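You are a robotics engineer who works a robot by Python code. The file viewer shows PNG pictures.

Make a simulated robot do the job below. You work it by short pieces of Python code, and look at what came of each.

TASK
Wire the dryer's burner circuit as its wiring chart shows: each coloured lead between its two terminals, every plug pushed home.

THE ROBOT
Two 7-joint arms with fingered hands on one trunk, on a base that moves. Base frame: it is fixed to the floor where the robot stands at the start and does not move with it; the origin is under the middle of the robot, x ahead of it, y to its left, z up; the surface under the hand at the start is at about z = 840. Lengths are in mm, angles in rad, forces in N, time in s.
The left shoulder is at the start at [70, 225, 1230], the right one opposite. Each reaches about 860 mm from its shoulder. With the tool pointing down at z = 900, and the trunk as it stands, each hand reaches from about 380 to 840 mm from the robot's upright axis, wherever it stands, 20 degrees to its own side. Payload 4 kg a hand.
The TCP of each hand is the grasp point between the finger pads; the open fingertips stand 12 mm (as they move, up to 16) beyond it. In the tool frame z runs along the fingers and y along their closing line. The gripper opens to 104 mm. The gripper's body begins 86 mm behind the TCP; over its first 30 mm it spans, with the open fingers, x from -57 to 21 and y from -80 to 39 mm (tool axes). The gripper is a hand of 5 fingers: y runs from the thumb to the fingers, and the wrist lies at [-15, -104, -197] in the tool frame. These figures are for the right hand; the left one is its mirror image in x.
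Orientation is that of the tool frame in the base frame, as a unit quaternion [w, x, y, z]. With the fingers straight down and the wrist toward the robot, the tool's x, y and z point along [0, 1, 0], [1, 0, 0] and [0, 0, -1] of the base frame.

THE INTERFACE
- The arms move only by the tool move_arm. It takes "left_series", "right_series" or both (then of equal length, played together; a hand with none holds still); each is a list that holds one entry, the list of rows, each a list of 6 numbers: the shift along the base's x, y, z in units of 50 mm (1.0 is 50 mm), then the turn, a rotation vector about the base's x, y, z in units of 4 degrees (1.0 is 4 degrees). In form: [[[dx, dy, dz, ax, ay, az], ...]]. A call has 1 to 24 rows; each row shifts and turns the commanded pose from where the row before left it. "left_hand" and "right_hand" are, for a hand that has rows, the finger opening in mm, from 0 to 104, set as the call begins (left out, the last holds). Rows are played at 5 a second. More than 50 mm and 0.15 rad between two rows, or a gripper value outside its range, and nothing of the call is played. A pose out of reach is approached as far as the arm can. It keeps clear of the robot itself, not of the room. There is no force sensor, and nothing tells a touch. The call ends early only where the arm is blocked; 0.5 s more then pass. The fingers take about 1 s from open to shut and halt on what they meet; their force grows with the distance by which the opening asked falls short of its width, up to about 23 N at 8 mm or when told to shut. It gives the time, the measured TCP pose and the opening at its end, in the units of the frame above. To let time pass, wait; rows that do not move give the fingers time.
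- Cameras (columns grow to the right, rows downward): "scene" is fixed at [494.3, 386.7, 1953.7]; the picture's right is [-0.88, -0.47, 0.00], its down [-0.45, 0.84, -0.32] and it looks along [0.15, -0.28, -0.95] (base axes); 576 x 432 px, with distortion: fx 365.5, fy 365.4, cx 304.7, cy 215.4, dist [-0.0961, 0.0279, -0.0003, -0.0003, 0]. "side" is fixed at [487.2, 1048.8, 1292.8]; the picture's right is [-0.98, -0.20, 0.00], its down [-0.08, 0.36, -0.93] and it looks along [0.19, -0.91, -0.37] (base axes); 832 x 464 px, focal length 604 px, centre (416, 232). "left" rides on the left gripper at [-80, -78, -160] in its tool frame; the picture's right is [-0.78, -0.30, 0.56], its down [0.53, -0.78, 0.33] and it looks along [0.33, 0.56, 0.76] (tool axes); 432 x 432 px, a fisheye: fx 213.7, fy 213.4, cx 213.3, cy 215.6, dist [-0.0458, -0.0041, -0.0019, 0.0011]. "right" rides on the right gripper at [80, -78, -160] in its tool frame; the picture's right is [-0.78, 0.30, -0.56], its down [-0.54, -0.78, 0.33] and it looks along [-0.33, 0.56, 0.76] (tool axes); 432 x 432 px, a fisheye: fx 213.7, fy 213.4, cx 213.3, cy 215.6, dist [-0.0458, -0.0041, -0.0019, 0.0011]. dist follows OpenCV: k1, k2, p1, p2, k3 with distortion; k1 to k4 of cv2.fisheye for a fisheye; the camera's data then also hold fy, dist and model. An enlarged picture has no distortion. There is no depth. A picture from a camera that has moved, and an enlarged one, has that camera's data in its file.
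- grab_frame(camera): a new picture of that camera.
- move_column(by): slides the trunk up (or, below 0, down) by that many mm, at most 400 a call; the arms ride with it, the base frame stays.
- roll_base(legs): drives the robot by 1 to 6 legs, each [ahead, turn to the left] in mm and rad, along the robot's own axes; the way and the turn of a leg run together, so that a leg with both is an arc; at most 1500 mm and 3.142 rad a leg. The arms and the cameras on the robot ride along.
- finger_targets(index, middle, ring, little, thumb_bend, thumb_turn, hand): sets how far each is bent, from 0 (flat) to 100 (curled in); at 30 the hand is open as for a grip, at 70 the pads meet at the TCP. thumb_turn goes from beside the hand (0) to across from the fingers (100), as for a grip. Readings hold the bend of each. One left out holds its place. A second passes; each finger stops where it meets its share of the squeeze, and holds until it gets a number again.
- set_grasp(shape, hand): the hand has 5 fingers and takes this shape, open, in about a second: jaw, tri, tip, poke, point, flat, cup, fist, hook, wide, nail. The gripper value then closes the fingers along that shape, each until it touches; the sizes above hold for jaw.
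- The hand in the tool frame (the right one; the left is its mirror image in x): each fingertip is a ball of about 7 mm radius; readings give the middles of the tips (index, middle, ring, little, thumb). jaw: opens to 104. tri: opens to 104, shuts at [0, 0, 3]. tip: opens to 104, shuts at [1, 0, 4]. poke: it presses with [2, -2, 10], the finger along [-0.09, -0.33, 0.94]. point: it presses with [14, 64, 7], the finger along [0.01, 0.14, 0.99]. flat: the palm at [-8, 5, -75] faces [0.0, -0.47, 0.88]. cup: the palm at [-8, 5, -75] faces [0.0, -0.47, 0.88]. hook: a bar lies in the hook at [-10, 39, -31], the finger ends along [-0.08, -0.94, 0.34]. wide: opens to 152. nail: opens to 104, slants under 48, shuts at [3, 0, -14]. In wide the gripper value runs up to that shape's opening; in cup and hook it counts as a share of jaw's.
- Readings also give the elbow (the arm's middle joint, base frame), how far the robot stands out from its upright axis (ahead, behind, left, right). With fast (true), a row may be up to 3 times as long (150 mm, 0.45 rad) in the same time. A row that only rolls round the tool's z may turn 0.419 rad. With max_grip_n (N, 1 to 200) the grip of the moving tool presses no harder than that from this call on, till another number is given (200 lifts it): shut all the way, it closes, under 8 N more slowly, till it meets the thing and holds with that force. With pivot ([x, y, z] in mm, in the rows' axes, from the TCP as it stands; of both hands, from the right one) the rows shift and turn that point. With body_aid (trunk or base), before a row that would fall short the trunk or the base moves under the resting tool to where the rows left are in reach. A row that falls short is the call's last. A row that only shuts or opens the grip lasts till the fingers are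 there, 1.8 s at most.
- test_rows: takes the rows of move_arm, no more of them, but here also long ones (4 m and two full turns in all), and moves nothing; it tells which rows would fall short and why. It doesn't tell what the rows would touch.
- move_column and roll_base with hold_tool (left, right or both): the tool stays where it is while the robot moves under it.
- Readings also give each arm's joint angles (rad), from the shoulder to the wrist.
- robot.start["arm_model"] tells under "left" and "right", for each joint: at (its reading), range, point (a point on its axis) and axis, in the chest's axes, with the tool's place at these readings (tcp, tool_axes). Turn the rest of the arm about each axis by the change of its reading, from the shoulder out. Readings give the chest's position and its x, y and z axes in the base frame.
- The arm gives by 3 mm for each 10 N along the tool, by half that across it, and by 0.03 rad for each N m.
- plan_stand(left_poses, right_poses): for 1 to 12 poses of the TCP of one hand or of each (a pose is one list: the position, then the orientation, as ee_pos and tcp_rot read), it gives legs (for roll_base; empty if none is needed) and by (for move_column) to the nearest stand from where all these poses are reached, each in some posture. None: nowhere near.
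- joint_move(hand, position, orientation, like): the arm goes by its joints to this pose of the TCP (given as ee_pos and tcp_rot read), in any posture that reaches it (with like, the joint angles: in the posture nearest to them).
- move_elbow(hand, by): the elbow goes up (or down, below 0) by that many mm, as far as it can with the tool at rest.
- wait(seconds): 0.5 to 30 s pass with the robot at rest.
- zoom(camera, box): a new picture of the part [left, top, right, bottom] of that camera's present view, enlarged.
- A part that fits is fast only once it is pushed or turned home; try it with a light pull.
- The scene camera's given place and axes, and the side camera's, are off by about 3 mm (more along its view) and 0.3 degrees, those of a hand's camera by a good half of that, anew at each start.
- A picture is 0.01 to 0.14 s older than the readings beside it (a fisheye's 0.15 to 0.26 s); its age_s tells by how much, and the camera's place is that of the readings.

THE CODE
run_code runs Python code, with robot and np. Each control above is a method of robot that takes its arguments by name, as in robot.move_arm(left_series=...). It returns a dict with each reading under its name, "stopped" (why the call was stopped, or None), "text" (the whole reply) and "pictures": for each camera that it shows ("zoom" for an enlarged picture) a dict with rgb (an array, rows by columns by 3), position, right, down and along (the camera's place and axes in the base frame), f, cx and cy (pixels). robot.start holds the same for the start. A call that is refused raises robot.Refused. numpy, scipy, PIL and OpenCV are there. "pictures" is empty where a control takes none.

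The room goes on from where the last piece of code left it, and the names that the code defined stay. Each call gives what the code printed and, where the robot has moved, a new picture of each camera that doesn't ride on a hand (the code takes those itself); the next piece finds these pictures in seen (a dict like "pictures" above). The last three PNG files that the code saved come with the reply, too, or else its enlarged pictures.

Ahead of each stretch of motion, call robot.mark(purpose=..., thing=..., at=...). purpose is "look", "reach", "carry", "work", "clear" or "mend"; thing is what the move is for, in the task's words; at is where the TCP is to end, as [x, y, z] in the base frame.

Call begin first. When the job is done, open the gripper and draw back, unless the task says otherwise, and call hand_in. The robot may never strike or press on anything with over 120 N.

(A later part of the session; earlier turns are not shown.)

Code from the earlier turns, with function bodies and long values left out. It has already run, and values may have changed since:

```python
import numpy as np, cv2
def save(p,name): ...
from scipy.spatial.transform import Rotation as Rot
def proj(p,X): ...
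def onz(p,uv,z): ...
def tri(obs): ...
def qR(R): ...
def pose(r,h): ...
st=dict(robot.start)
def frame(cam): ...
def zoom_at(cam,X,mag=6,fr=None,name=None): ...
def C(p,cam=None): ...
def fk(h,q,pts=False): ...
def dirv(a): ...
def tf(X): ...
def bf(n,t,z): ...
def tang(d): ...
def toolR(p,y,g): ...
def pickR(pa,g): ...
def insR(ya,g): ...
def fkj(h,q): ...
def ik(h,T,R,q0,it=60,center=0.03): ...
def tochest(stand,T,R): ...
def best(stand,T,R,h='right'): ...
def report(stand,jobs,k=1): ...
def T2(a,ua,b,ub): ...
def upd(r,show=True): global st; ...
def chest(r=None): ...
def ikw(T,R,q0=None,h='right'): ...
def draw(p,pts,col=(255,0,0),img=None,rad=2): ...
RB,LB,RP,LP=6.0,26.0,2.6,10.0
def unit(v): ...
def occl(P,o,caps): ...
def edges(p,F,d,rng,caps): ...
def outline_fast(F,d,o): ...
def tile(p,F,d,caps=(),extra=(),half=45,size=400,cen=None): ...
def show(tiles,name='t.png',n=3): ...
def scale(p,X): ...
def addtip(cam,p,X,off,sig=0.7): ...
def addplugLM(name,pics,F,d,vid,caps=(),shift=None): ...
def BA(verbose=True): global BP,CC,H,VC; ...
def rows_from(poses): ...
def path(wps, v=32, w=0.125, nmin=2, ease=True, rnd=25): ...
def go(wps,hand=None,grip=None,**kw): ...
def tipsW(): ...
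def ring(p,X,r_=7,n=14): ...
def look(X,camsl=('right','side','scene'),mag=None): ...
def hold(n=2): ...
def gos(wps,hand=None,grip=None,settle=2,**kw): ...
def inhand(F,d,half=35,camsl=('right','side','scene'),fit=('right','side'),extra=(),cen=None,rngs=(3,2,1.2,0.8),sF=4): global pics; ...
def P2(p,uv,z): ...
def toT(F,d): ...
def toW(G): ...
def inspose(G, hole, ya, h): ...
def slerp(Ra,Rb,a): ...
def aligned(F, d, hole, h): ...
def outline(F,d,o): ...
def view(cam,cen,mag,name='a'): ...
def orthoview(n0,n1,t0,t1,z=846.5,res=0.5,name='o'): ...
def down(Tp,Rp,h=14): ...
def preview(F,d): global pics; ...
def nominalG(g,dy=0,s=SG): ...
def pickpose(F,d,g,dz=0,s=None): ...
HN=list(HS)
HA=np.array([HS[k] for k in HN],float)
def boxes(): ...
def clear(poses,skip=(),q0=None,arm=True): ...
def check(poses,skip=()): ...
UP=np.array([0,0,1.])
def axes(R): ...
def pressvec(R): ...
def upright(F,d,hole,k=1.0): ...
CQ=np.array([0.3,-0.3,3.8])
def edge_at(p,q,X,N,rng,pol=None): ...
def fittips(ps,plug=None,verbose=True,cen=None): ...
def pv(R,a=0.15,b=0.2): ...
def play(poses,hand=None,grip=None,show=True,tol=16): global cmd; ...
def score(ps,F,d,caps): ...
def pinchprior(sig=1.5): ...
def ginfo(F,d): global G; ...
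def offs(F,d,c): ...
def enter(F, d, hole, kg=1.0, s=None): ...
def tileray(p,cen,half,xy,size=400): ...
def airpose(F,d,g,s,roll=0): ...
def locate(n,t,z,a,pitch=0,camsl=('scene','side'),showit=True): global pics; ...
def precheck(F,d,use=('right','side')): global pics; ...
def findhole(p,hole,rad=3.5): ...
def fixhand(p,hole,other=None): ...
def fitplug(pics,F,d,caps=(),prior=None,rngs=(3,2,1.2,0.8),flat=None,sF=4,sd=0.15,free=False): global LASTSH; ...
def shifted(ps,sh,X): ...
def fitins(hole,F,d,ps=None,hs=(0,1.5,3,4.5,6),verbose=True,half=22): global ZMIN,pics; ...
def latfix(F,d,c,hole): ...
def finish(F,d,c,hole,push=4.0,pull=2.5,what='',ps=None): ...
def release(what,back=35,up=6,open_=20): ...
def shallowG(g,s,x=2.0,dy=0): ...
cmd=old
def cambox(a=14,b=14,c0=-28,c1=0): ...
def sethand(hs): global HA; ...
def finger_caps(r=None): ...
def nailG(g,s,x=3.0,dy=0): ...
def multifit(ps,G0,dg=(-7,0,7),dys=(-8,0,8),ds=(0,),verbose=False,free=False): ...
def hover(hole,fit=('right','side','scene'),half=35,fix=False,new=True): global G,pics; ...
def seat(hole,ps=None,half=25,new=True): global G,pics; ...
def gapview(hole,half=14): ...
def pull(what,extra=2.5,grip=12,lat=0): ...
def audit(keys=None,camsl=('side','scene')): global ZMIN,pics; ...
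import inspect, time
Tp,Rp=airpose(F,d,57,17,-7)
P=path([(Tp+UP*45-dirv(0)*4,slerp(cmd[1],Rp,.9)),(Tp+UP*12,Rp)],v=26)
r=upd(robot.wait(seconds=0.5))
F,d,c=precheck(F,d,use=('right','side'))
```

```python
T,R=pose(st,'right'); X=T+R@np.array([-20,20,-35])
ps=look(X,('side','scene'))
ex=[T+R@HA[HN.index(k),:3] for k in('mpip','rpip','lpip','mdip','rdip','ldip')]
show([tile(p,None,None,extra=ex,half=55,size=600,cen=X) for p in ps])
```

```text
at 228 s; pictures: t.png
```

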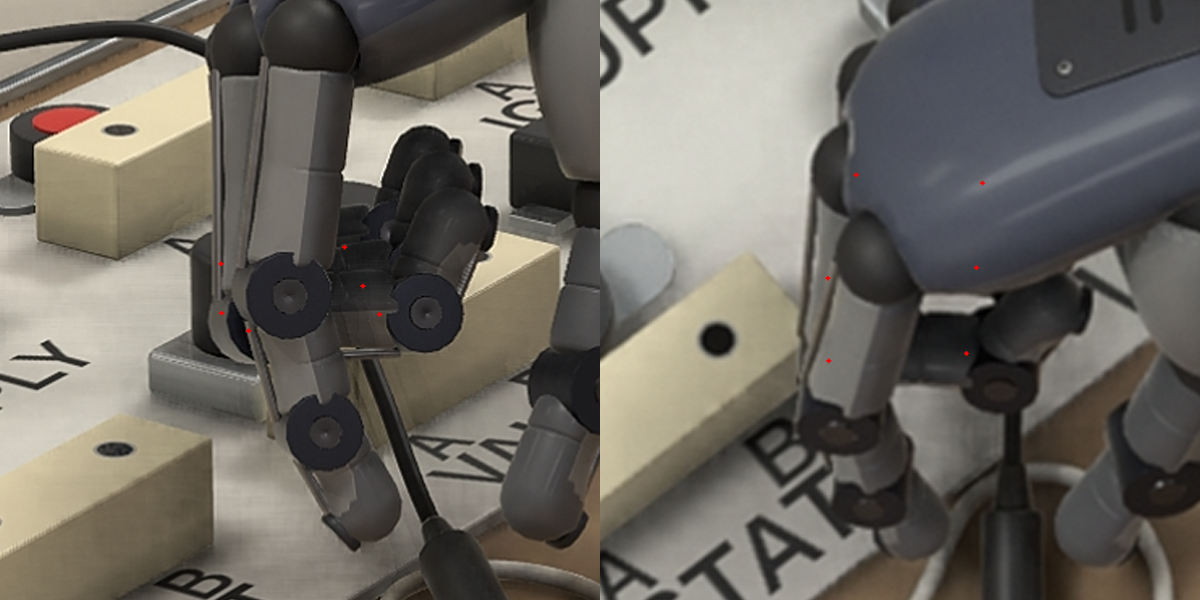

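```python
Tm=cmd[0]+(F-17*d-c); print(tf(Tm-Tp).round(1))
Tg=Tp+(Tm-Tp)*0.7
P=[(Tg+UP*7,Rp),(Tg+UP*2.5,Rp),(Tg,Rp),(Tg,Rp)]; check(P)
play(P); time.sleep(.6)
F,d,c=precheck(F,d,use=('right','side'))
```

```text
[-2.2  0.2 -3.3]
rows 4 ik 0.0 margin 0.8 | STAT:1(rpip,2), VALVE:8(ldip,2), table:12(tip,2), STATc:28(lpip,2)
t 229.2 TCP [594.  344.8 853.1] err [ 1.9 -1.5  2. ] 0.2 tips [-0.2, 17.0, 4.2] [1.8, -17.0, 1.7] q [-0.3  0.6  0.3  1.6  1.5 -1.2 -0.9]
plug [579.7 357.3 846.4] 140.9 -10.0 [50, 62] 0.06
tip shift [-0.6 -1.2  0.7] [-1.   0.1] edges 53
outward 2.1 y 1.5 s 17.9
at 229 s; pictures: scene, side, t.png
```

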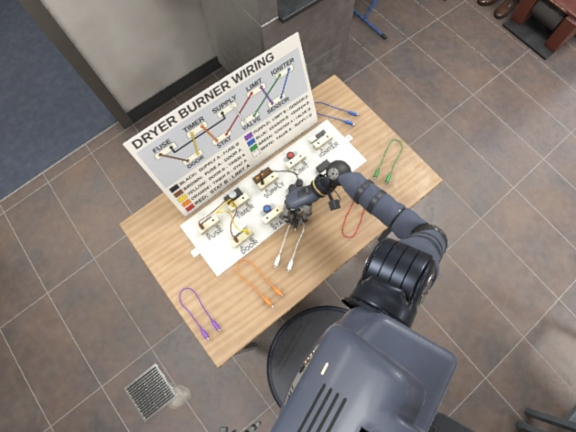

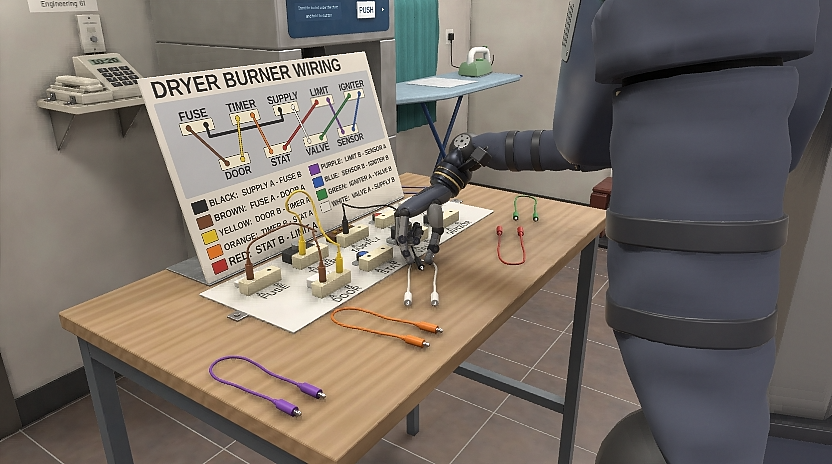

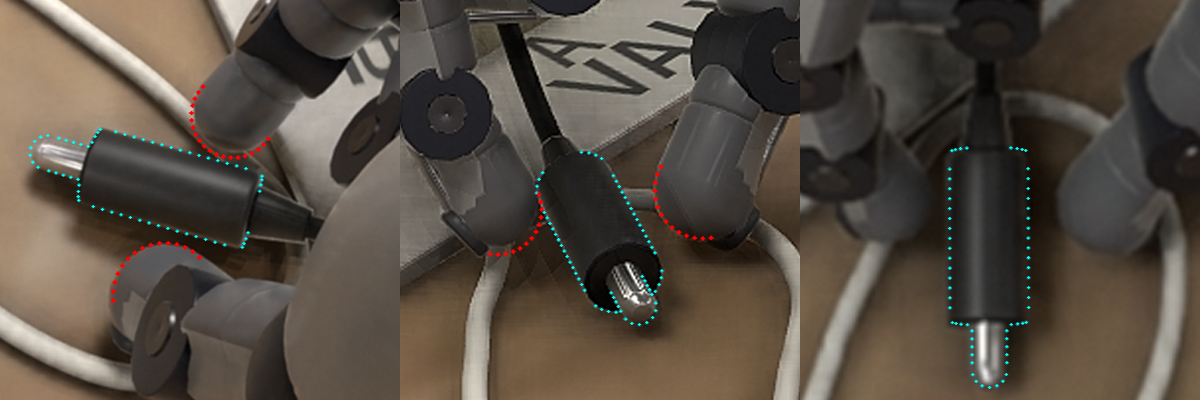

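```python
T,R=pose(st,'right')
for k in('mpip','rpip','lpip','ipip','idip'): print(k,tf(T+R@HA[HN.index(k),:3]).round(1))
print(boxes()['STAT'],tf(c),tf(F-18*d))
for g,roll in((57,-7),(57,-3),(59,-3),(60,-2),(61,-2),(62,-1)):
    T2_,R2=airpose(F,d,g,18.5,roll); print(g,roll,end=' '); clear([(T2_,R2)])
X=T+R@np.array([-20,30,-33])
ps=look(X,('side','scene'))
ex=[T+R@HA[HN.index(k),:3] for k in('mpip','rpip','lpip')]
lo,hi=boxes()['STAT']; ex+=[bf(n,lo[1],hi[2]) for n in np.linspace(lo[0],hi[0],6)]
show([tile(p,None,None,extra=ex,half=35,size=600,cen=X) for p in ps])
```

```text
mpip [629.  355.2 879.5]
rpip [642.6 344.6 876.4]
lpip [654.5 328.3 878.2]
ipip [620.3 360.4 891.4]
idip [607.9 357.3 867.2]
((np.float64(646.4866718314923), np.float64(349.1593194362503), 840), (np.float64(666.4866718314923), np.float64(423.1593194362503), 867.4)) [592.08 344.97 851.4 ] [593.49 346.09 849.51]
57 -7 rows 1 ik 0.0 margin 0.82 | STAT:2(rpip,0), VALVE:8(ldip,0), table:14(tip,0), STATc:26(rpip,0)
57 -3 rows 1 ik 0.0 margin 0.83 | STAT:-1(rpip,0), VALVE:8(ldip,0), table:15(tip,0), STATc:24(rpip,0)
59 -3 rows 1 ik 0.0 margin 0.81 | STAT:1(rpip,0), VALVE:10(ldip,0), table:15(tip,0), STATc:25(rpip,0)
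60 -2 rows 1 ik 0.0 margin 0.81 | STAT:1(rpip,0), VALVE:11(ldip,0), table:16(tip,0), STATc:25(rpip,0)
61 -2 rows 1 ik 0.0 margin 0.8 | STAT:1(rpip,0), VALVE:12(ldip,0), table:16(tip,0), STATc:26(rpip,0)
62 -1 rows 1 ik 0.0 margin 0.8 | STAT:1(rpip,0), VALVE:13(ldip,0), table:16(idip,0), STATc:26(rpip,0)
at 229 s; pictures: t.png
```

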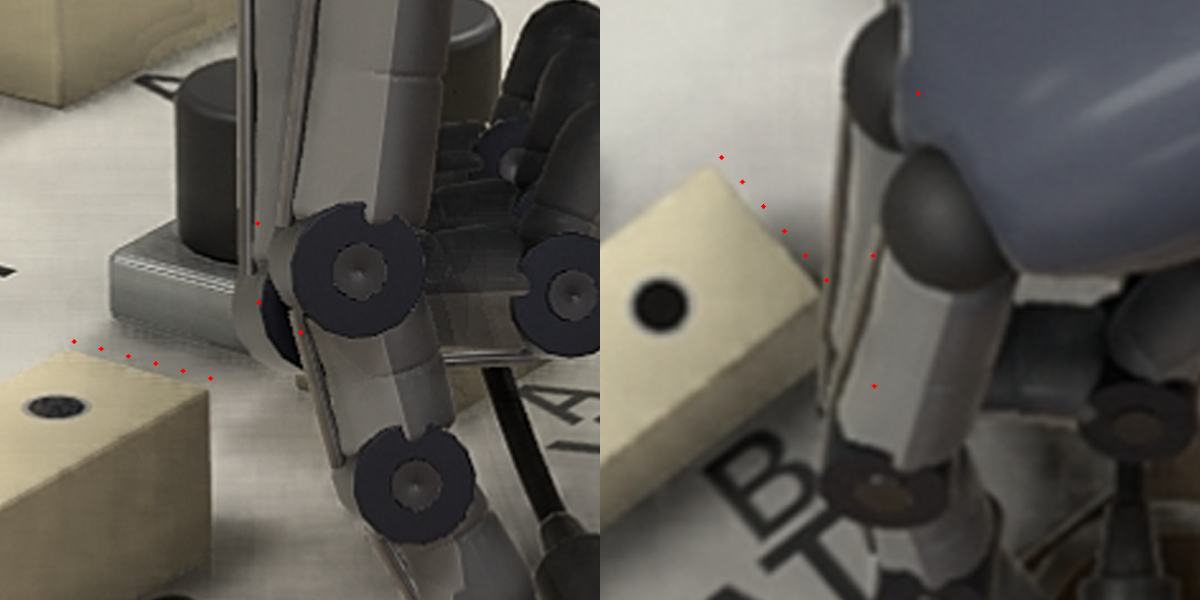

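```python
_,R2=airpose(F,d,58,18,-2)
# rotate about the tips' middle, then bring the middle on the axis
cc=cmd[0]+cmd[1]@CQ; dc=(F-18*d)-c; dc=dc*np.array([.7,.7,.8])
T2_=cc+dc-R2@CQ
P=[((cmd[0]+T2_)/2,slerp(cmd[1],R2,.55)),(T2_,R2),(T2_,R2),(T2_,R2)]; check(P)
play(P,hand=15); time.sleep(.6)
F,d,c=precheck(F,d,use=('right','side'))
```

```text
rows 4 ik 0.0 margin 0.81 | STAT:-3(rpip,1), VALVE:8(ldip,0), table:12(tip,0), STATc:24(lpip,1)
t 230.5 TCP [596.5 345.8 853.3] err [ 3.3 -1.5  3.6] 0.2 tips [1.4, 10.9, 3.5] [0.9, -11.2, 2.1] q [-0.3  0.6  0.2  1.6  1.4 -1.2 -0.8]
plug [579.2 356.2 846.8] 144.5 -6.2 [39, 41] 0.07
tip shift [-1.8 -1.  -0.3] [ 0.2 -0.7] edges 31
outward 2.2 y 0.3 s 17.4
at 230 s; pictures: scene, side, t.png
```

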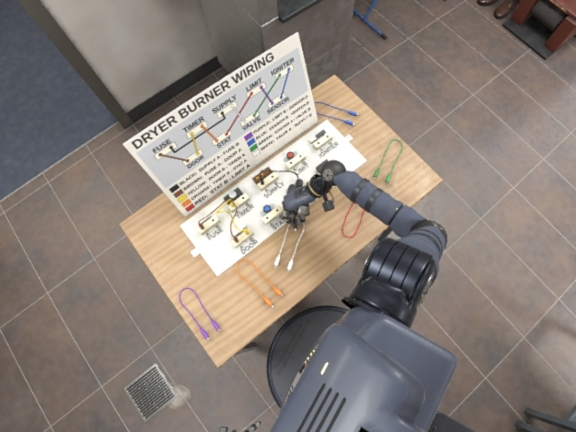

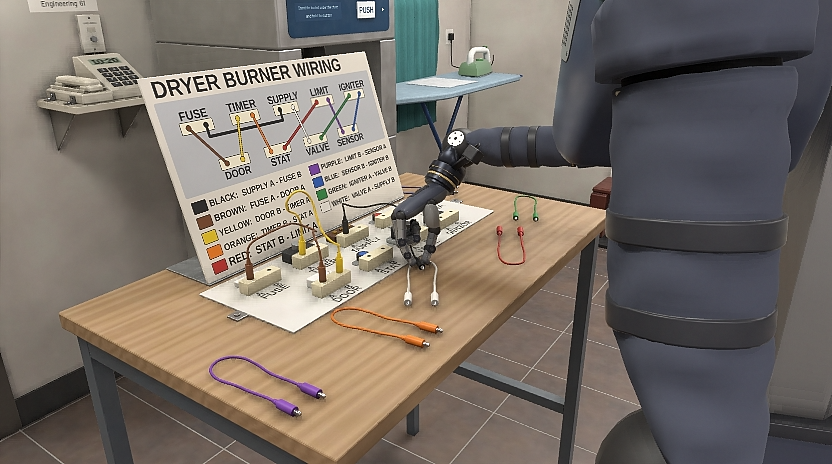

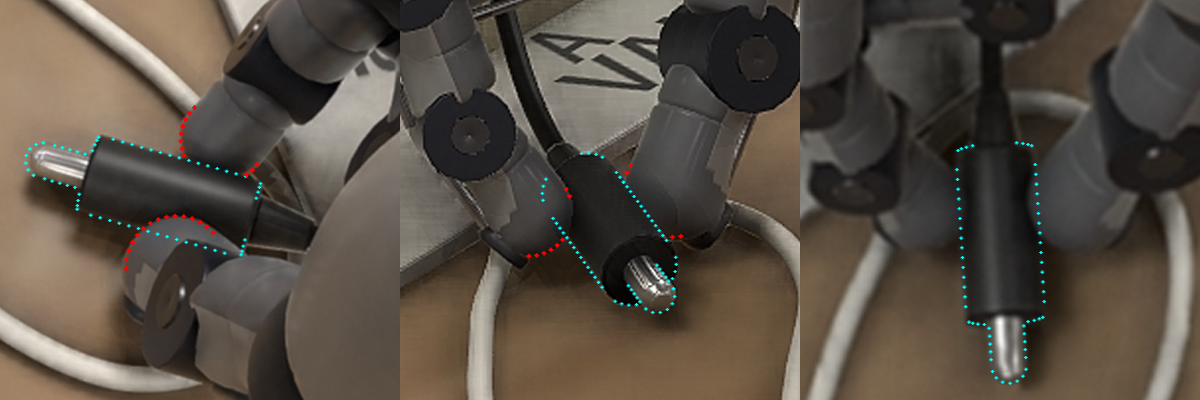

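```python
r=upd(robot.wait(seconds=0.5)); print(r['right_fingertips'], tf(pose(r,'right')[0]-cmd[0]).round(1))
F,d,c=precheck(F,d,use=('right','side'))
print(tf(c))
T,R=pose(st,'right'); X=T+R@np.array([-12,15,-20])
ps=look(X,('right','side','scene'))
show([tile(p,None,None,half=42,size=600,cen=X) for p in ps],'u.png')
```

```text
t 231.0 stop None TCP [596.4 345.8 853.3] gap 16.1 q [-0.31  0.6   0.24  1.64  1.4  -1.2  -0.77] elb [ 293.  158. 1076.] chest z 1338.7
[[0.9, 13.4, 3.4], [-7.9, -3.7, -52.5], [-25.3, -6.4, -59.8], [-36.8, -7.8, -64.6], [0.9, -11.2, 2.1]] [ 3.2 -1.5  3.6]
plug [579.1 357.3 847.5] 138.2 0.9 [31, 43] 0.08
tip shift [-2.4 -1.5 -1.1] [-0.8 -0.3] edges 42
outward 2.8 y -1.5 s 17.8
[593.26 346.43 850.01]
at 231 s; pictures: scene, side, t.png, u.png
```

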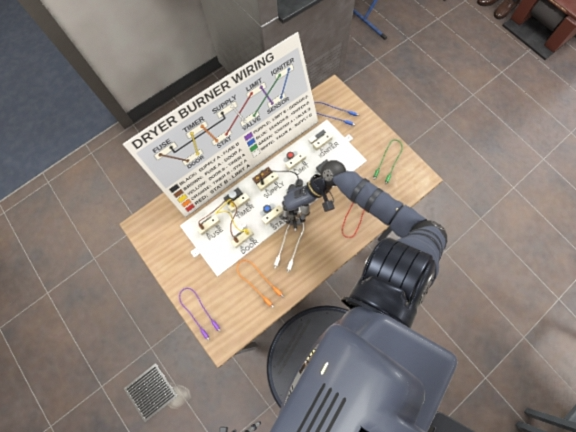

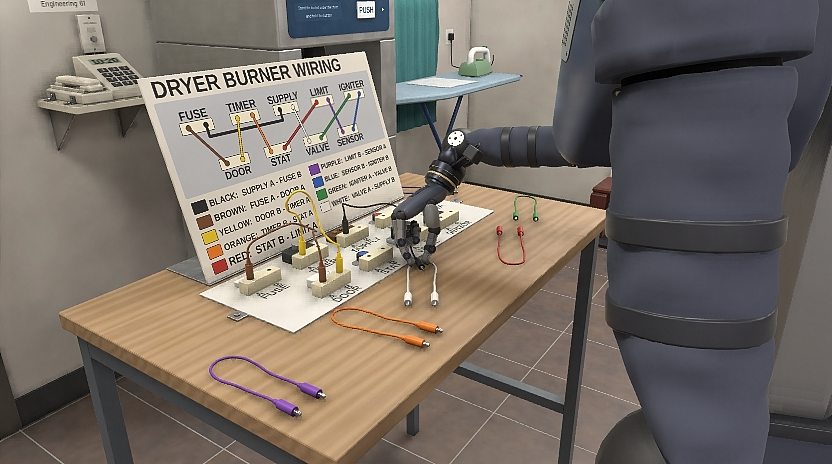

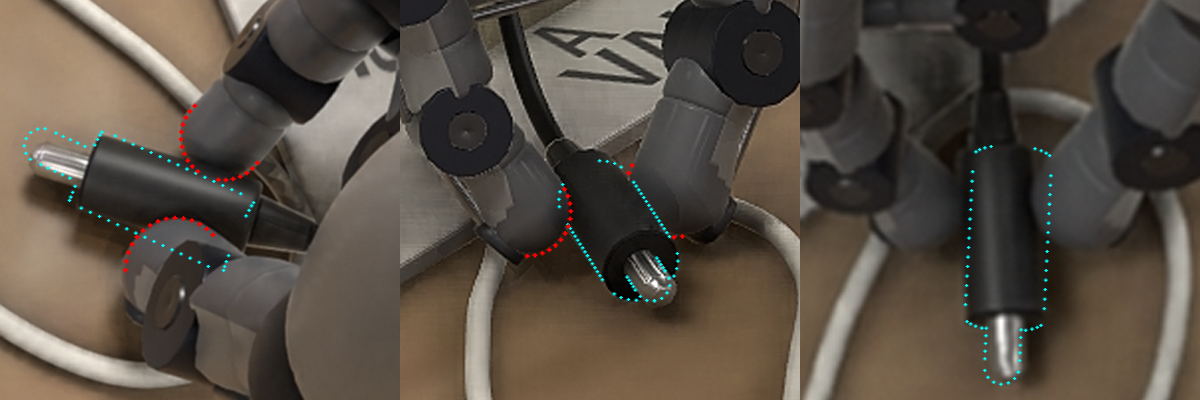

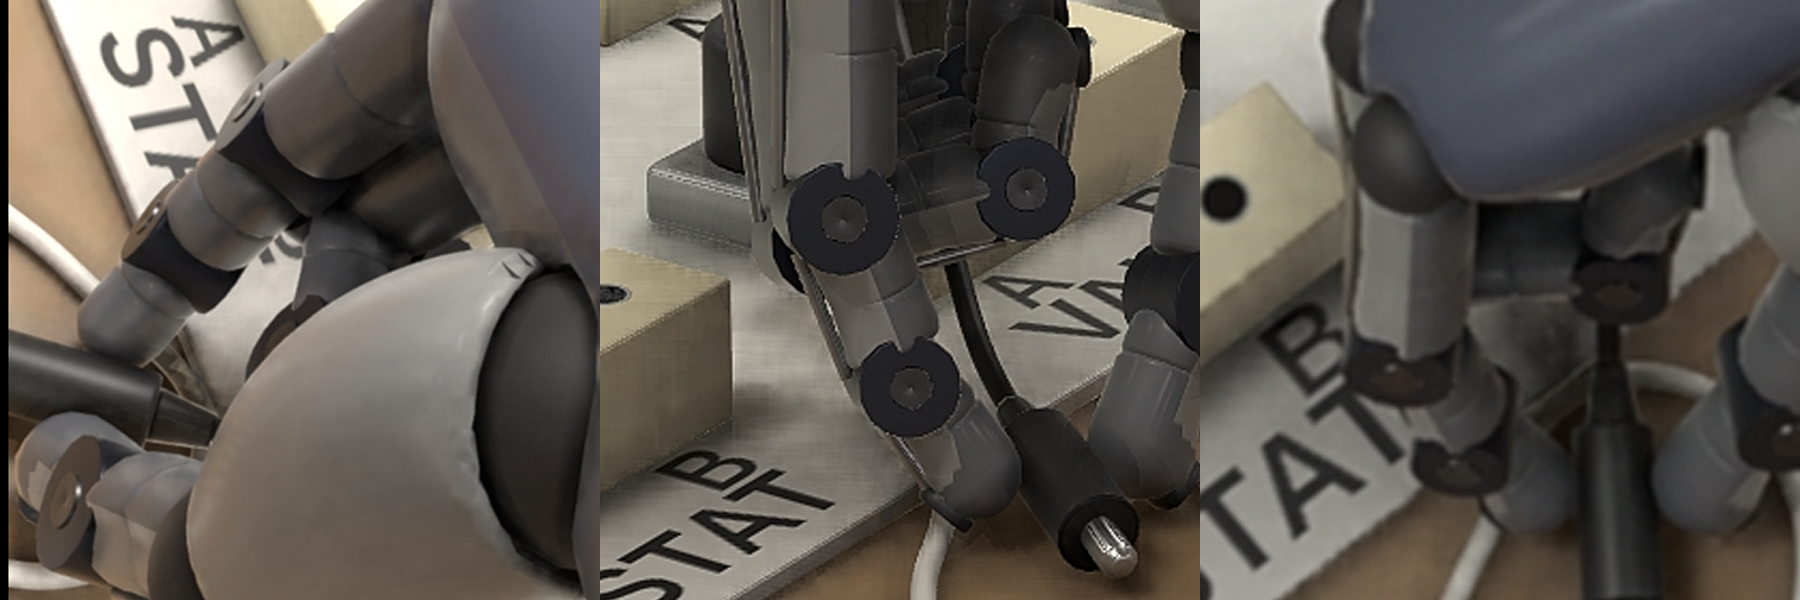

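```python
pics=look(F-10*d); caps=finger_caps(); out=[]
for pit in(-12,-9,-6,-3,0):
  for az in(141,144):
    p_=np.radians(pit); d0=dirv(az)*np.cos(p_)+UP*np.sin(p_); F0=bf(579.3,357,846.9)
    F1,d1,n,e=fitplug(pics,F0,d0,caps=caps,rngs=(1.5,1.1,.7),free=True,prior=lambda F,d:[(F[2]-846.9)/0.3])
    out.append((score(shifted(pics,LASTSH,F1),F1,d1,caps),F1,d1,LASTSH.copy()))
out.sort(key=lambda a:-a[0])
for o in out: print(round(o[0],1),tf(o[1]).round(1),round(tang(o[2]),1),round(np.degrees(np.arcsin(o[2][2])),1),o[3].round(1))
_,F,d,sh=out[0]; offs(F,d,c)
show([tile(p,F,d,caps=caps,half=28,size=560,cen=F-12*d) for p in shifted(pics,sh,F)])
```

```text
49.2 [579.2 356.8 846.9] 144.1 -5.7 [0.4 0.4]
47.1 [579.2 356.7 846.9] 144.8 -6.1 [0.4 0.4]
46.9 [579.2 356.7 846.9] 145.0 -6.3 [0.5 0.4]
46.4 [579.2 356.8 846.9] 145.0 -6.3 [0.5 0.4]
46.2 [579.2 356.7 846.8] 145.0 -6.7 [0.5 0.4]
45.5 [579.  356.9 847. ] 142.5 -7.5 [0.7 0.5]
44.3 [579.1 356.8 846.9] 143.4 -7.4 [0.6 0.4]
40.1 [579.2 356.8 847. ] 138.0 1.6 [-0.1 -0.6]
40.0 [579.2 356.7 846.9] 137.9 1.4 [-0.1 -0.7]
40.0 [579.2 356.7 847. ] 138.2 0.9 [-0.1 -0.7]
outward 1.3 y 0.1 s 17.7
at 231 s; pictures: t.png
```

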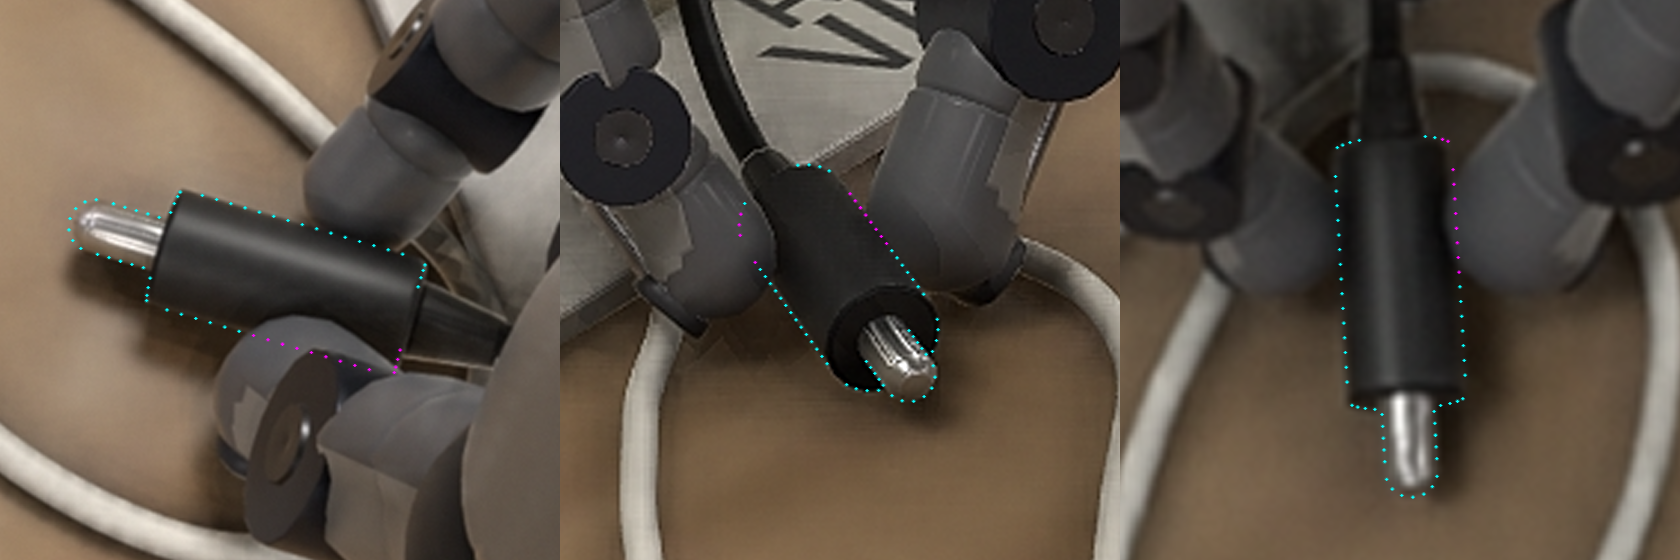

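```python
G=toT(F,d); R0=cmd[1].copy(); T0=cmd[0].copy()
play(hold(4),hand=0,grip=6)
robot.mark(purpose='carry',thing='second plug of the black lead',at=list(H['FUSE_B']+UP*25))
P=[(T0+UP*z,R0) for z in(3,8,15,22,26,26,26)]
play(P); time.sleep(.6)
F,d=toW(G); pics=look(F-8*d)
F,d=multifit(pics,shallowG(62,17.5,1.0),free=True); ginfo(F,d)
c=fittips([p for p in pics if p['cam']!='scene'],(F,d)); offs(F,d,c)
```

```text
t 232.2 TCP [596.2 345.4 853.5] err [ 3.  -1.9  3.8] 0.1 tips [1.1, 10.8, 4.1] [0.9, -11.2, 2.1] q [-0.3  0.6  0.2  1.6  1.4 -1.2 -0.8]
t 233.7 TCP [593.7 346.  876.1] err [ 0.5 -1.3  0.4] 0.1 tips [1.1, 10.8, 4.1] [-0.5, -13.3, 2.6] q [-0.3  0.6  0.3  1.7  1.4 -1.2 -0.7]
score 74 gamma 63.6 dy -2.7 s 17.4 outward 1.8 tip dist 24.1
tip shift [0.7 0.2 0.4] [-1.6 -0.7] edges 27
outward 2.2 y -0.5 s 17.9
at 234 s; pictures: scene, side, t.png
```

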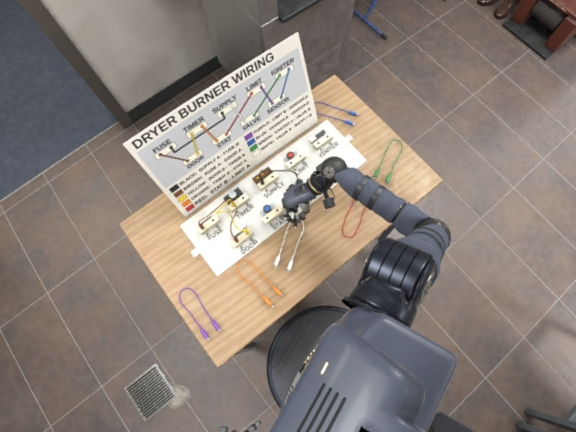

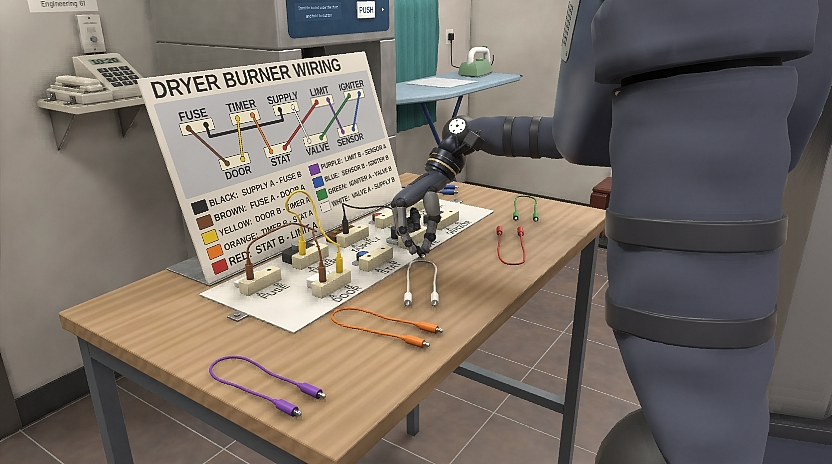

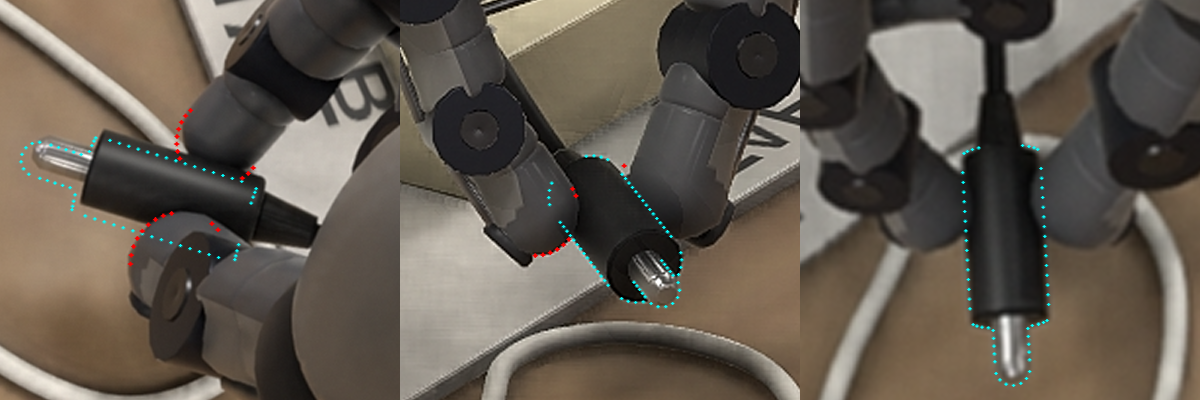

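```python
hole=H['FUSE_B']
for ya in(55,60,65,70,75,80,85):
    print(ya,end=' '); clear([inspose(G,hole,ya,-LP)],skip=['FUSE'])
X=bf(715,510,925); ps=[zoom_at('side',X,mag=4.5),zoom_at('scene',X,mag=5)]
show([tile(p,None,None,extra=[hole+UP*z for z in range(0,130,10)],half=105,size=800,cen=X) for p in ps])
```

```text
55 rows 1 ik 0.0 margin 0.61 | plug FUSE_A:-2(mpip,0), plug DOOR_A:18(tb,0), FUSEc:19(itip,0), table:24(cam,0)
60 rows 1 ik 0.0 margin 0.6 | plug FUSE_A:-2(mpip,0), plug DOOR_A:12(tb,0), FUSEc:19(itip,0), table:24(cam,0)
65 rows 1 ik 0.0 margin 0.58 | plug FUSE_A:-0(mpip,0), plug DOOR_A:8(tb,0), FUSEc:20(itip,0), table:24(cam,0)
70 rows 1 ik 0.0 margin 0.56 | plug FUSE_A:1(idip,0), plug DOOR_A:5(tb,0), FUSEc:20(itip,0), table:24(cam,0)
75 rows 1 ik 0.0 margin 0.58 | plug DOOR_A:1(tb2,0), plug FUSE_A:3(idip,0), FUSEc:21(itip,0), table:24(cam,0)
80 rows 1 ik 0.0 margin 0.64 | plug DOOR_A:-0(tb2,0), plug FUSE_A:5(idip,0), FUSEc:21(itip,0), plug DOOR_B:21(flange,0)
85 rows 1 ik 0.0 margin 0.72 | plug DOOR_A:0(tb2,0), plug FUSE_A:7(idip,0), plug DOOR_B:19(flange,0), FUSEc:22(itip,0)
at 234 s; pictures: t.png
```

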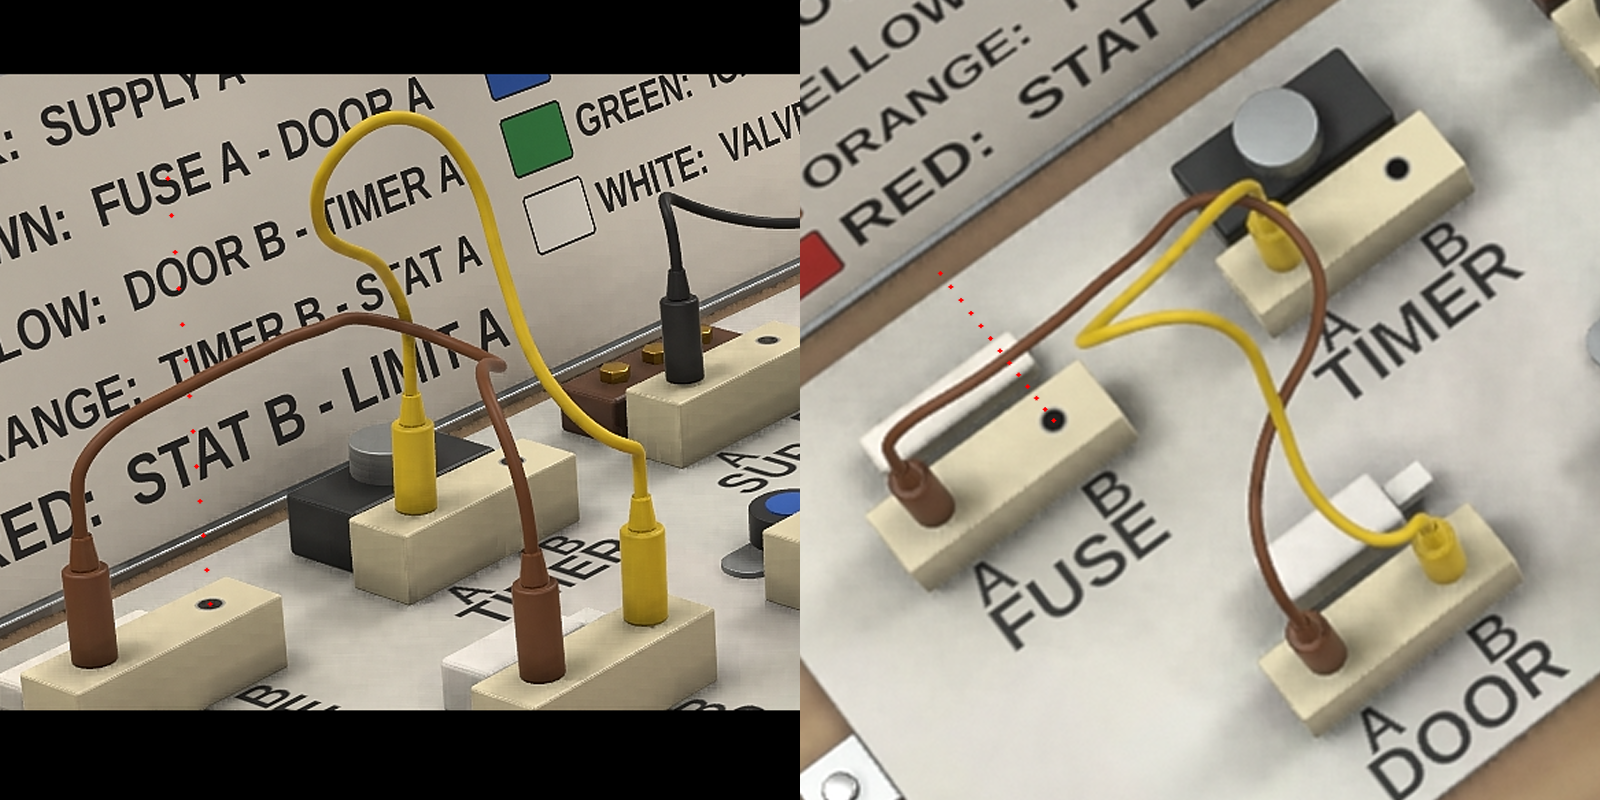

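```python
Th,Rh=inspose(G,hole,72,10); R0=cmd[1].copy(); print(tf(Th))
W=[(bf(612,365,925),slerp(R0,Rh,.2)),(bf(650,425,968),slerp(R0,Rh,.55)),(bf(685,495,985),slerp(R0,Rh,.88)),(bf(702,552,972),Rh),(bf(715,556,922),Rh),(Th,Rh)]
P=path(W,v=26,w=0.11); c=check(P)
for i,(T,R) in enumerate(P):
    e=T+R@(G[0]-34.5*G[1]); print(i,tf(T).round(),round(np.linalg.norm(e-H['SUPPLY_A']-UP*35)),end=' | ')
```

```text
[754.56 545.22 906.56]
rows 20 ik 0.0 margin 0.26 | plug FUSE_A:5(idip,19), plug DOOR_A:18(tb,18), FUSE:30(ttip,19), STAT:33(rpip,0)
0 [597. 351. 885.] 151 | 1 [603. 357. 902.] 142 | 2 [610. 364. 919.] 137 | 3 [617. 373. 931.] 133 | 4 [625. 385. 940.] 131 | 5 [633. 398. 948.] 131 | 6 [640. 410. 957.] 134 | 7 [648. 422. 965.] 140 | 8 [656. 436. 971.] 146 | 9 [663. 451. 974.] 154 | 10 [671. 466. 978.] 164 | 11 [678. 481. 982.] 175 | 12 [685. 499. 983.] 188 | 13 [693. 521. 979.] 203 | 14 [700. 542. 972.] 217 | 15 [706. 553. 955.] 220 | 16 [714. 554. 932.] 214 | 17 [730. 552. 917.] 206 | 18 [747. 547. 910.] 199 | 19 [755. 545. 907.] 197 |
at 234 s; pictures: scene, side
```

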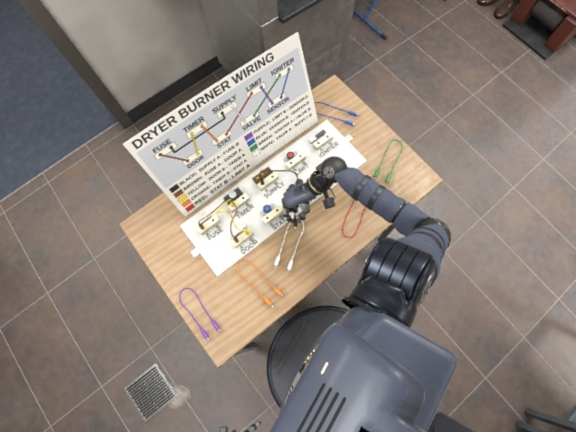

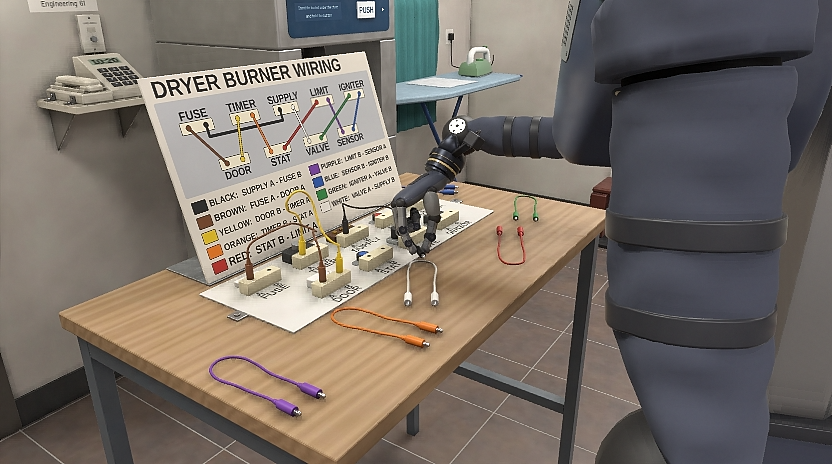

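```python
robot.mark(purpose='carry',thing='second plug of the black lead to FUSE B',at=list(Th))
play(P+[P[-1]]*2,hand=0,grip=7); time.sleep(.6)
F,d=hover(hole)
```

```text
t 238.6 TCP [755.7 544.2 905.7] err [ 1.2 -1.  -0.9] 0.4 tips [1.9, 3.1, 4.3] [-0.8, -4.5, 2.4] q [-0.   0.2 -0.3  1.7 -0.5 -0.5 -0.5]
PLUG LOST?
score 17 gamma 62.4 dy -6.8 s 18.8 outward -0.4 tip dist 7.6
tip-hole [-1.1 -2.   7.6] tilt [0.4 4.2]
at 242 s; pictures: scene, side, t.png
```

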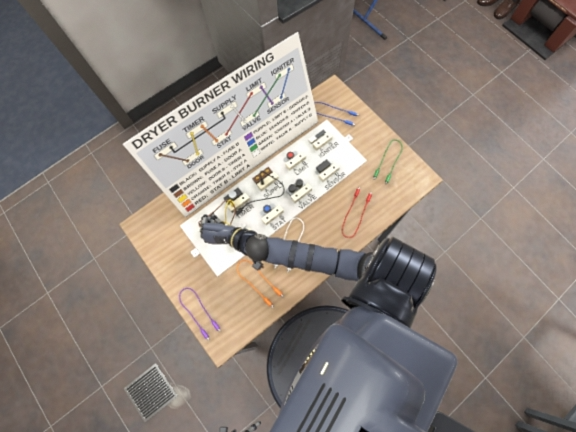

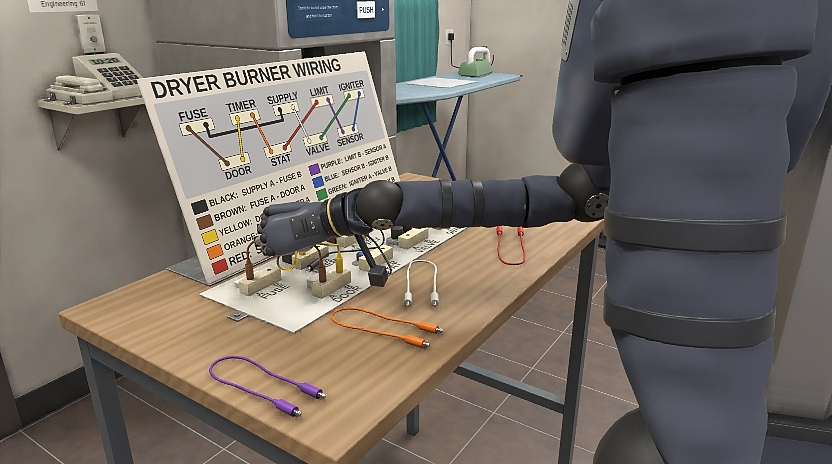

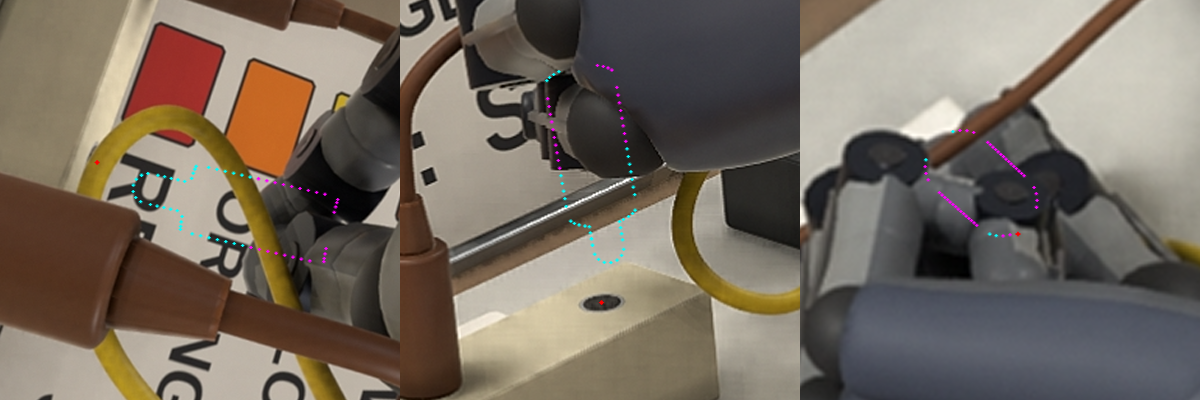

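```python
X=bf(700,440,880); ps=[zoom_at('side',X,mag=3.5),zoom_at('scene',X,mag=4)]
save(ps[0],'a.png'); save(ps[1],'b.png'); save(frame('right'),'c.png')
```

```text
at 245 s; pictures: a.png, b.png, c.png
```

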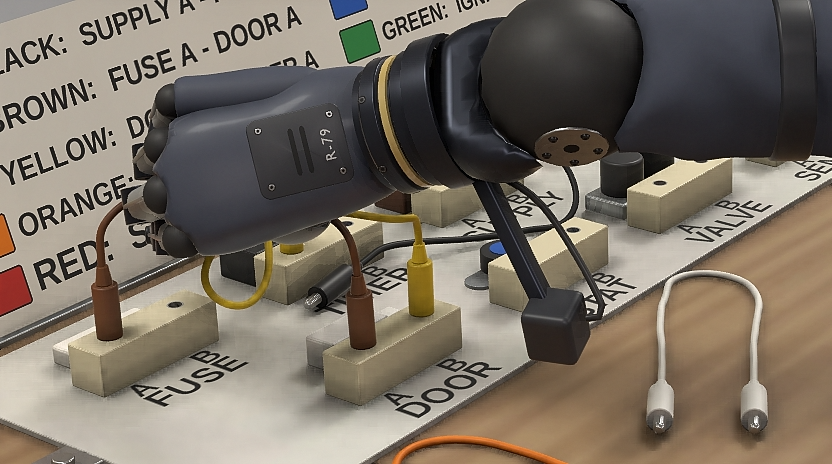

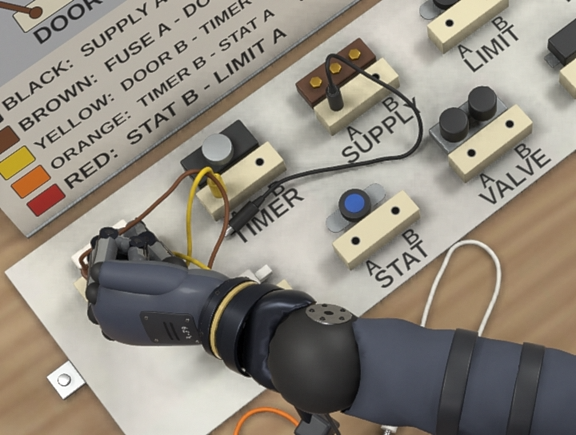

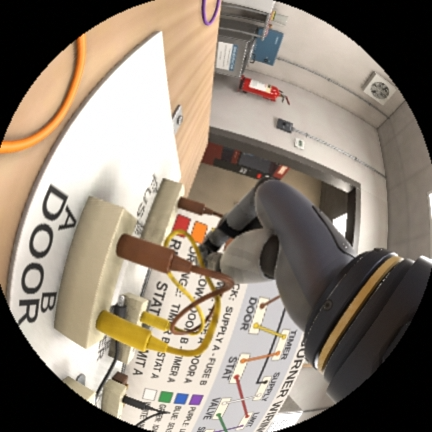

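```python
pa,pb=ps
a=tri([C(pa),C(pb)],[(325,295),(238,227)]) if False else None
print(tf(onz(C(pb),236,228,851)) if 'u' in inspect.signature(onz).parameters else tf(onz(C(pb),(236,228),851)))
```

```text
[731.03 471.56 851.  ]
at 245 s; pictures: none, as the robot has not moved
```

```python
F,d=locate(731,471,851,85,-4)
X=bf(725,420,855); ps=[zoom_at('side',X,mag=6),zoom_at('scene',X,mag=6)]
show([tile(p,F,d,half=75,size=800,cen=X) for p in ps],'u.png')
```

```text
plug F [732.1 473.4 848.1] ang 91.4 pitch -11.1 score 42
at 250 s; pictures: l.png, u.png
```

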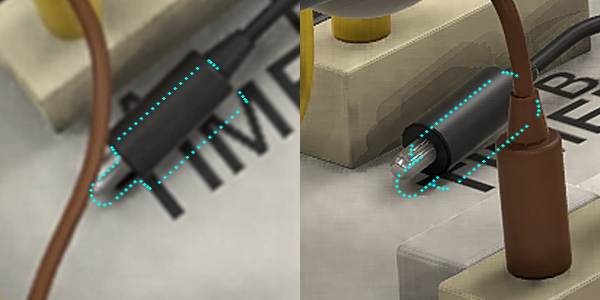

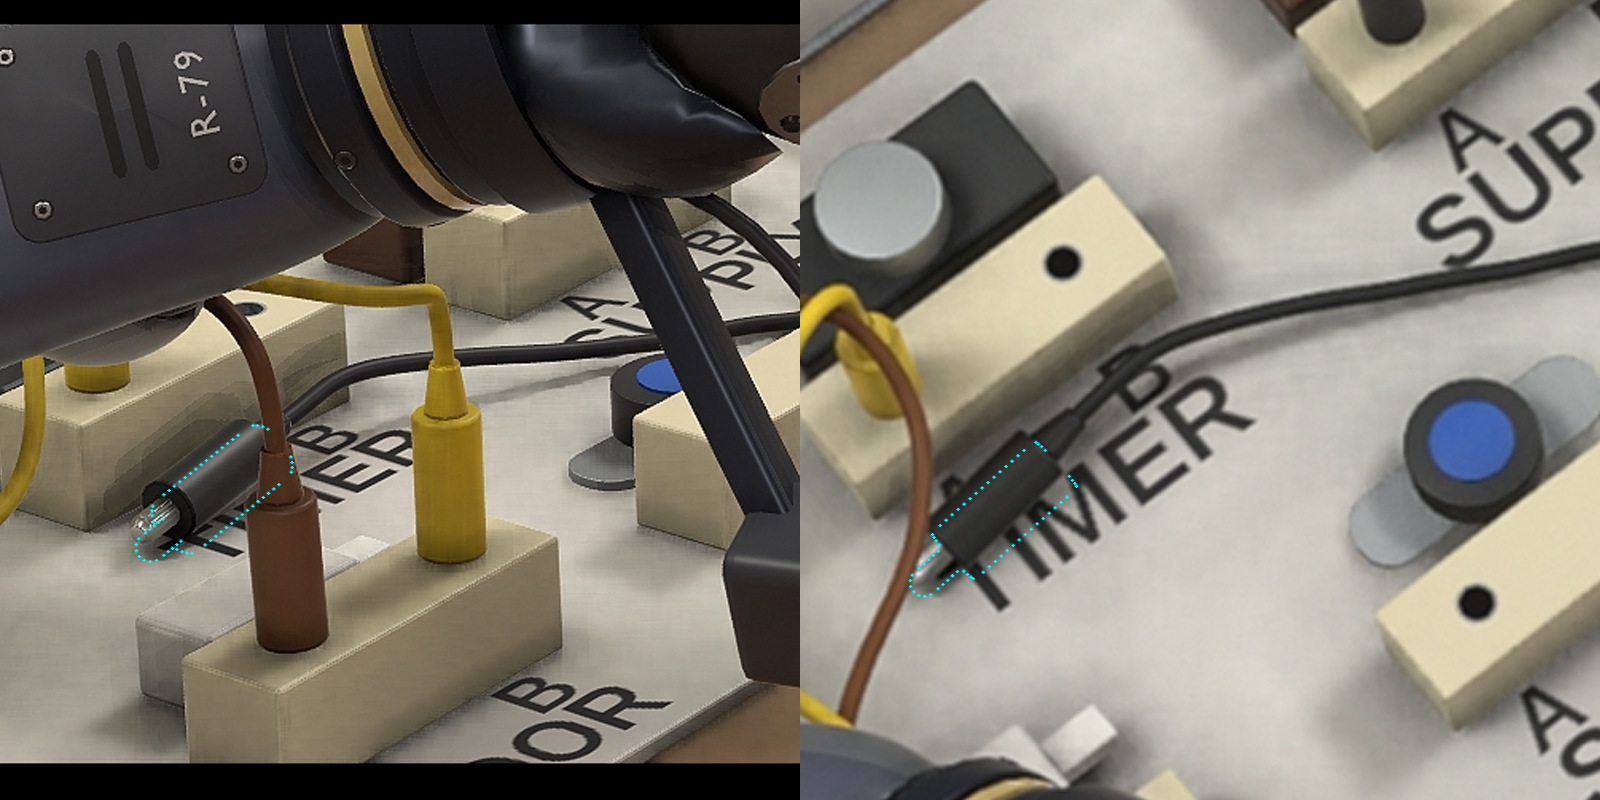

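```python
def trace(p,pts,k,off=(0,0)):
    # tile pixel -> picture pixel
    return [(np.array(u,float)-np.array(off)-400)/k[0]+k[1] for u in pts]
def tk(p,cen,half,size):
    q=C(p); sc_=q['f']/((cen-q['position'])@q['along']); return size/(2*half*sc_),proj(q,cen)
def cord3d(pa,ua,pb,ub):
    qa,qb=C(pa),C(pb); ub=np.array(ub); s=np.linspace(0,len(ub)-1,400); U=np.c_[np.interp(s,np.arange(len(ub)),ub[:,0]),np.interp(s,np.arange(len(ub)),ub[:,1])]
    out=[]
    for u in ua:
        rs=[tri([(qa,u),(qb,v)]) for v in U[::2]]; j=int(np.argmin([r[1].sum() for r in rs])); out.append(rs[j][0]); print(tf(rs[j][0]).round(1),rs[j][1].sum().round(2))
    return np.array(out)
ks,kc=tk(ps[0],X,75,800),tk(ps[1],X,75,800)
us=trace(ps[0],[(143,530),(168,506),(290,418),(320,393),(360,371),(400,361),(500,351),(600,341),(700,332),(790,322)],ks)
uc=trace(ps[1],[(920,582),(948,553),(1048,448),(1078,417),(1115,385),(1160,347),(1200,327),(1250,310),(1350,290),(1450,273),(1595,250)],kc,(800,0))
CB=cord3d(ps[0],us,ps[1],uc)
F,d=locate(*tf(CB[1]),97,-12)
```

```text
[731.5 481.7 850.4] 1.27
[730.6 476.8 853.6] 0.06
[737.1 437.2 854.7] 0.09
[737.  428.9 856.8] 0.05
[737.1 417.5 857.1] 0.0
[735.2 408.4 856.3] 0.07
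[727.5 388.5 853.1] 0.07
[718.3 369.6 850.7] 0.02
[708.7 350.8 848.1] 0.09
[699.6 341.4 850.1] 9.68
plug F [733.5 474.  850.9] ang 96.9 pitch -5.4 score 49
at 253 s; pictures: l.png
```

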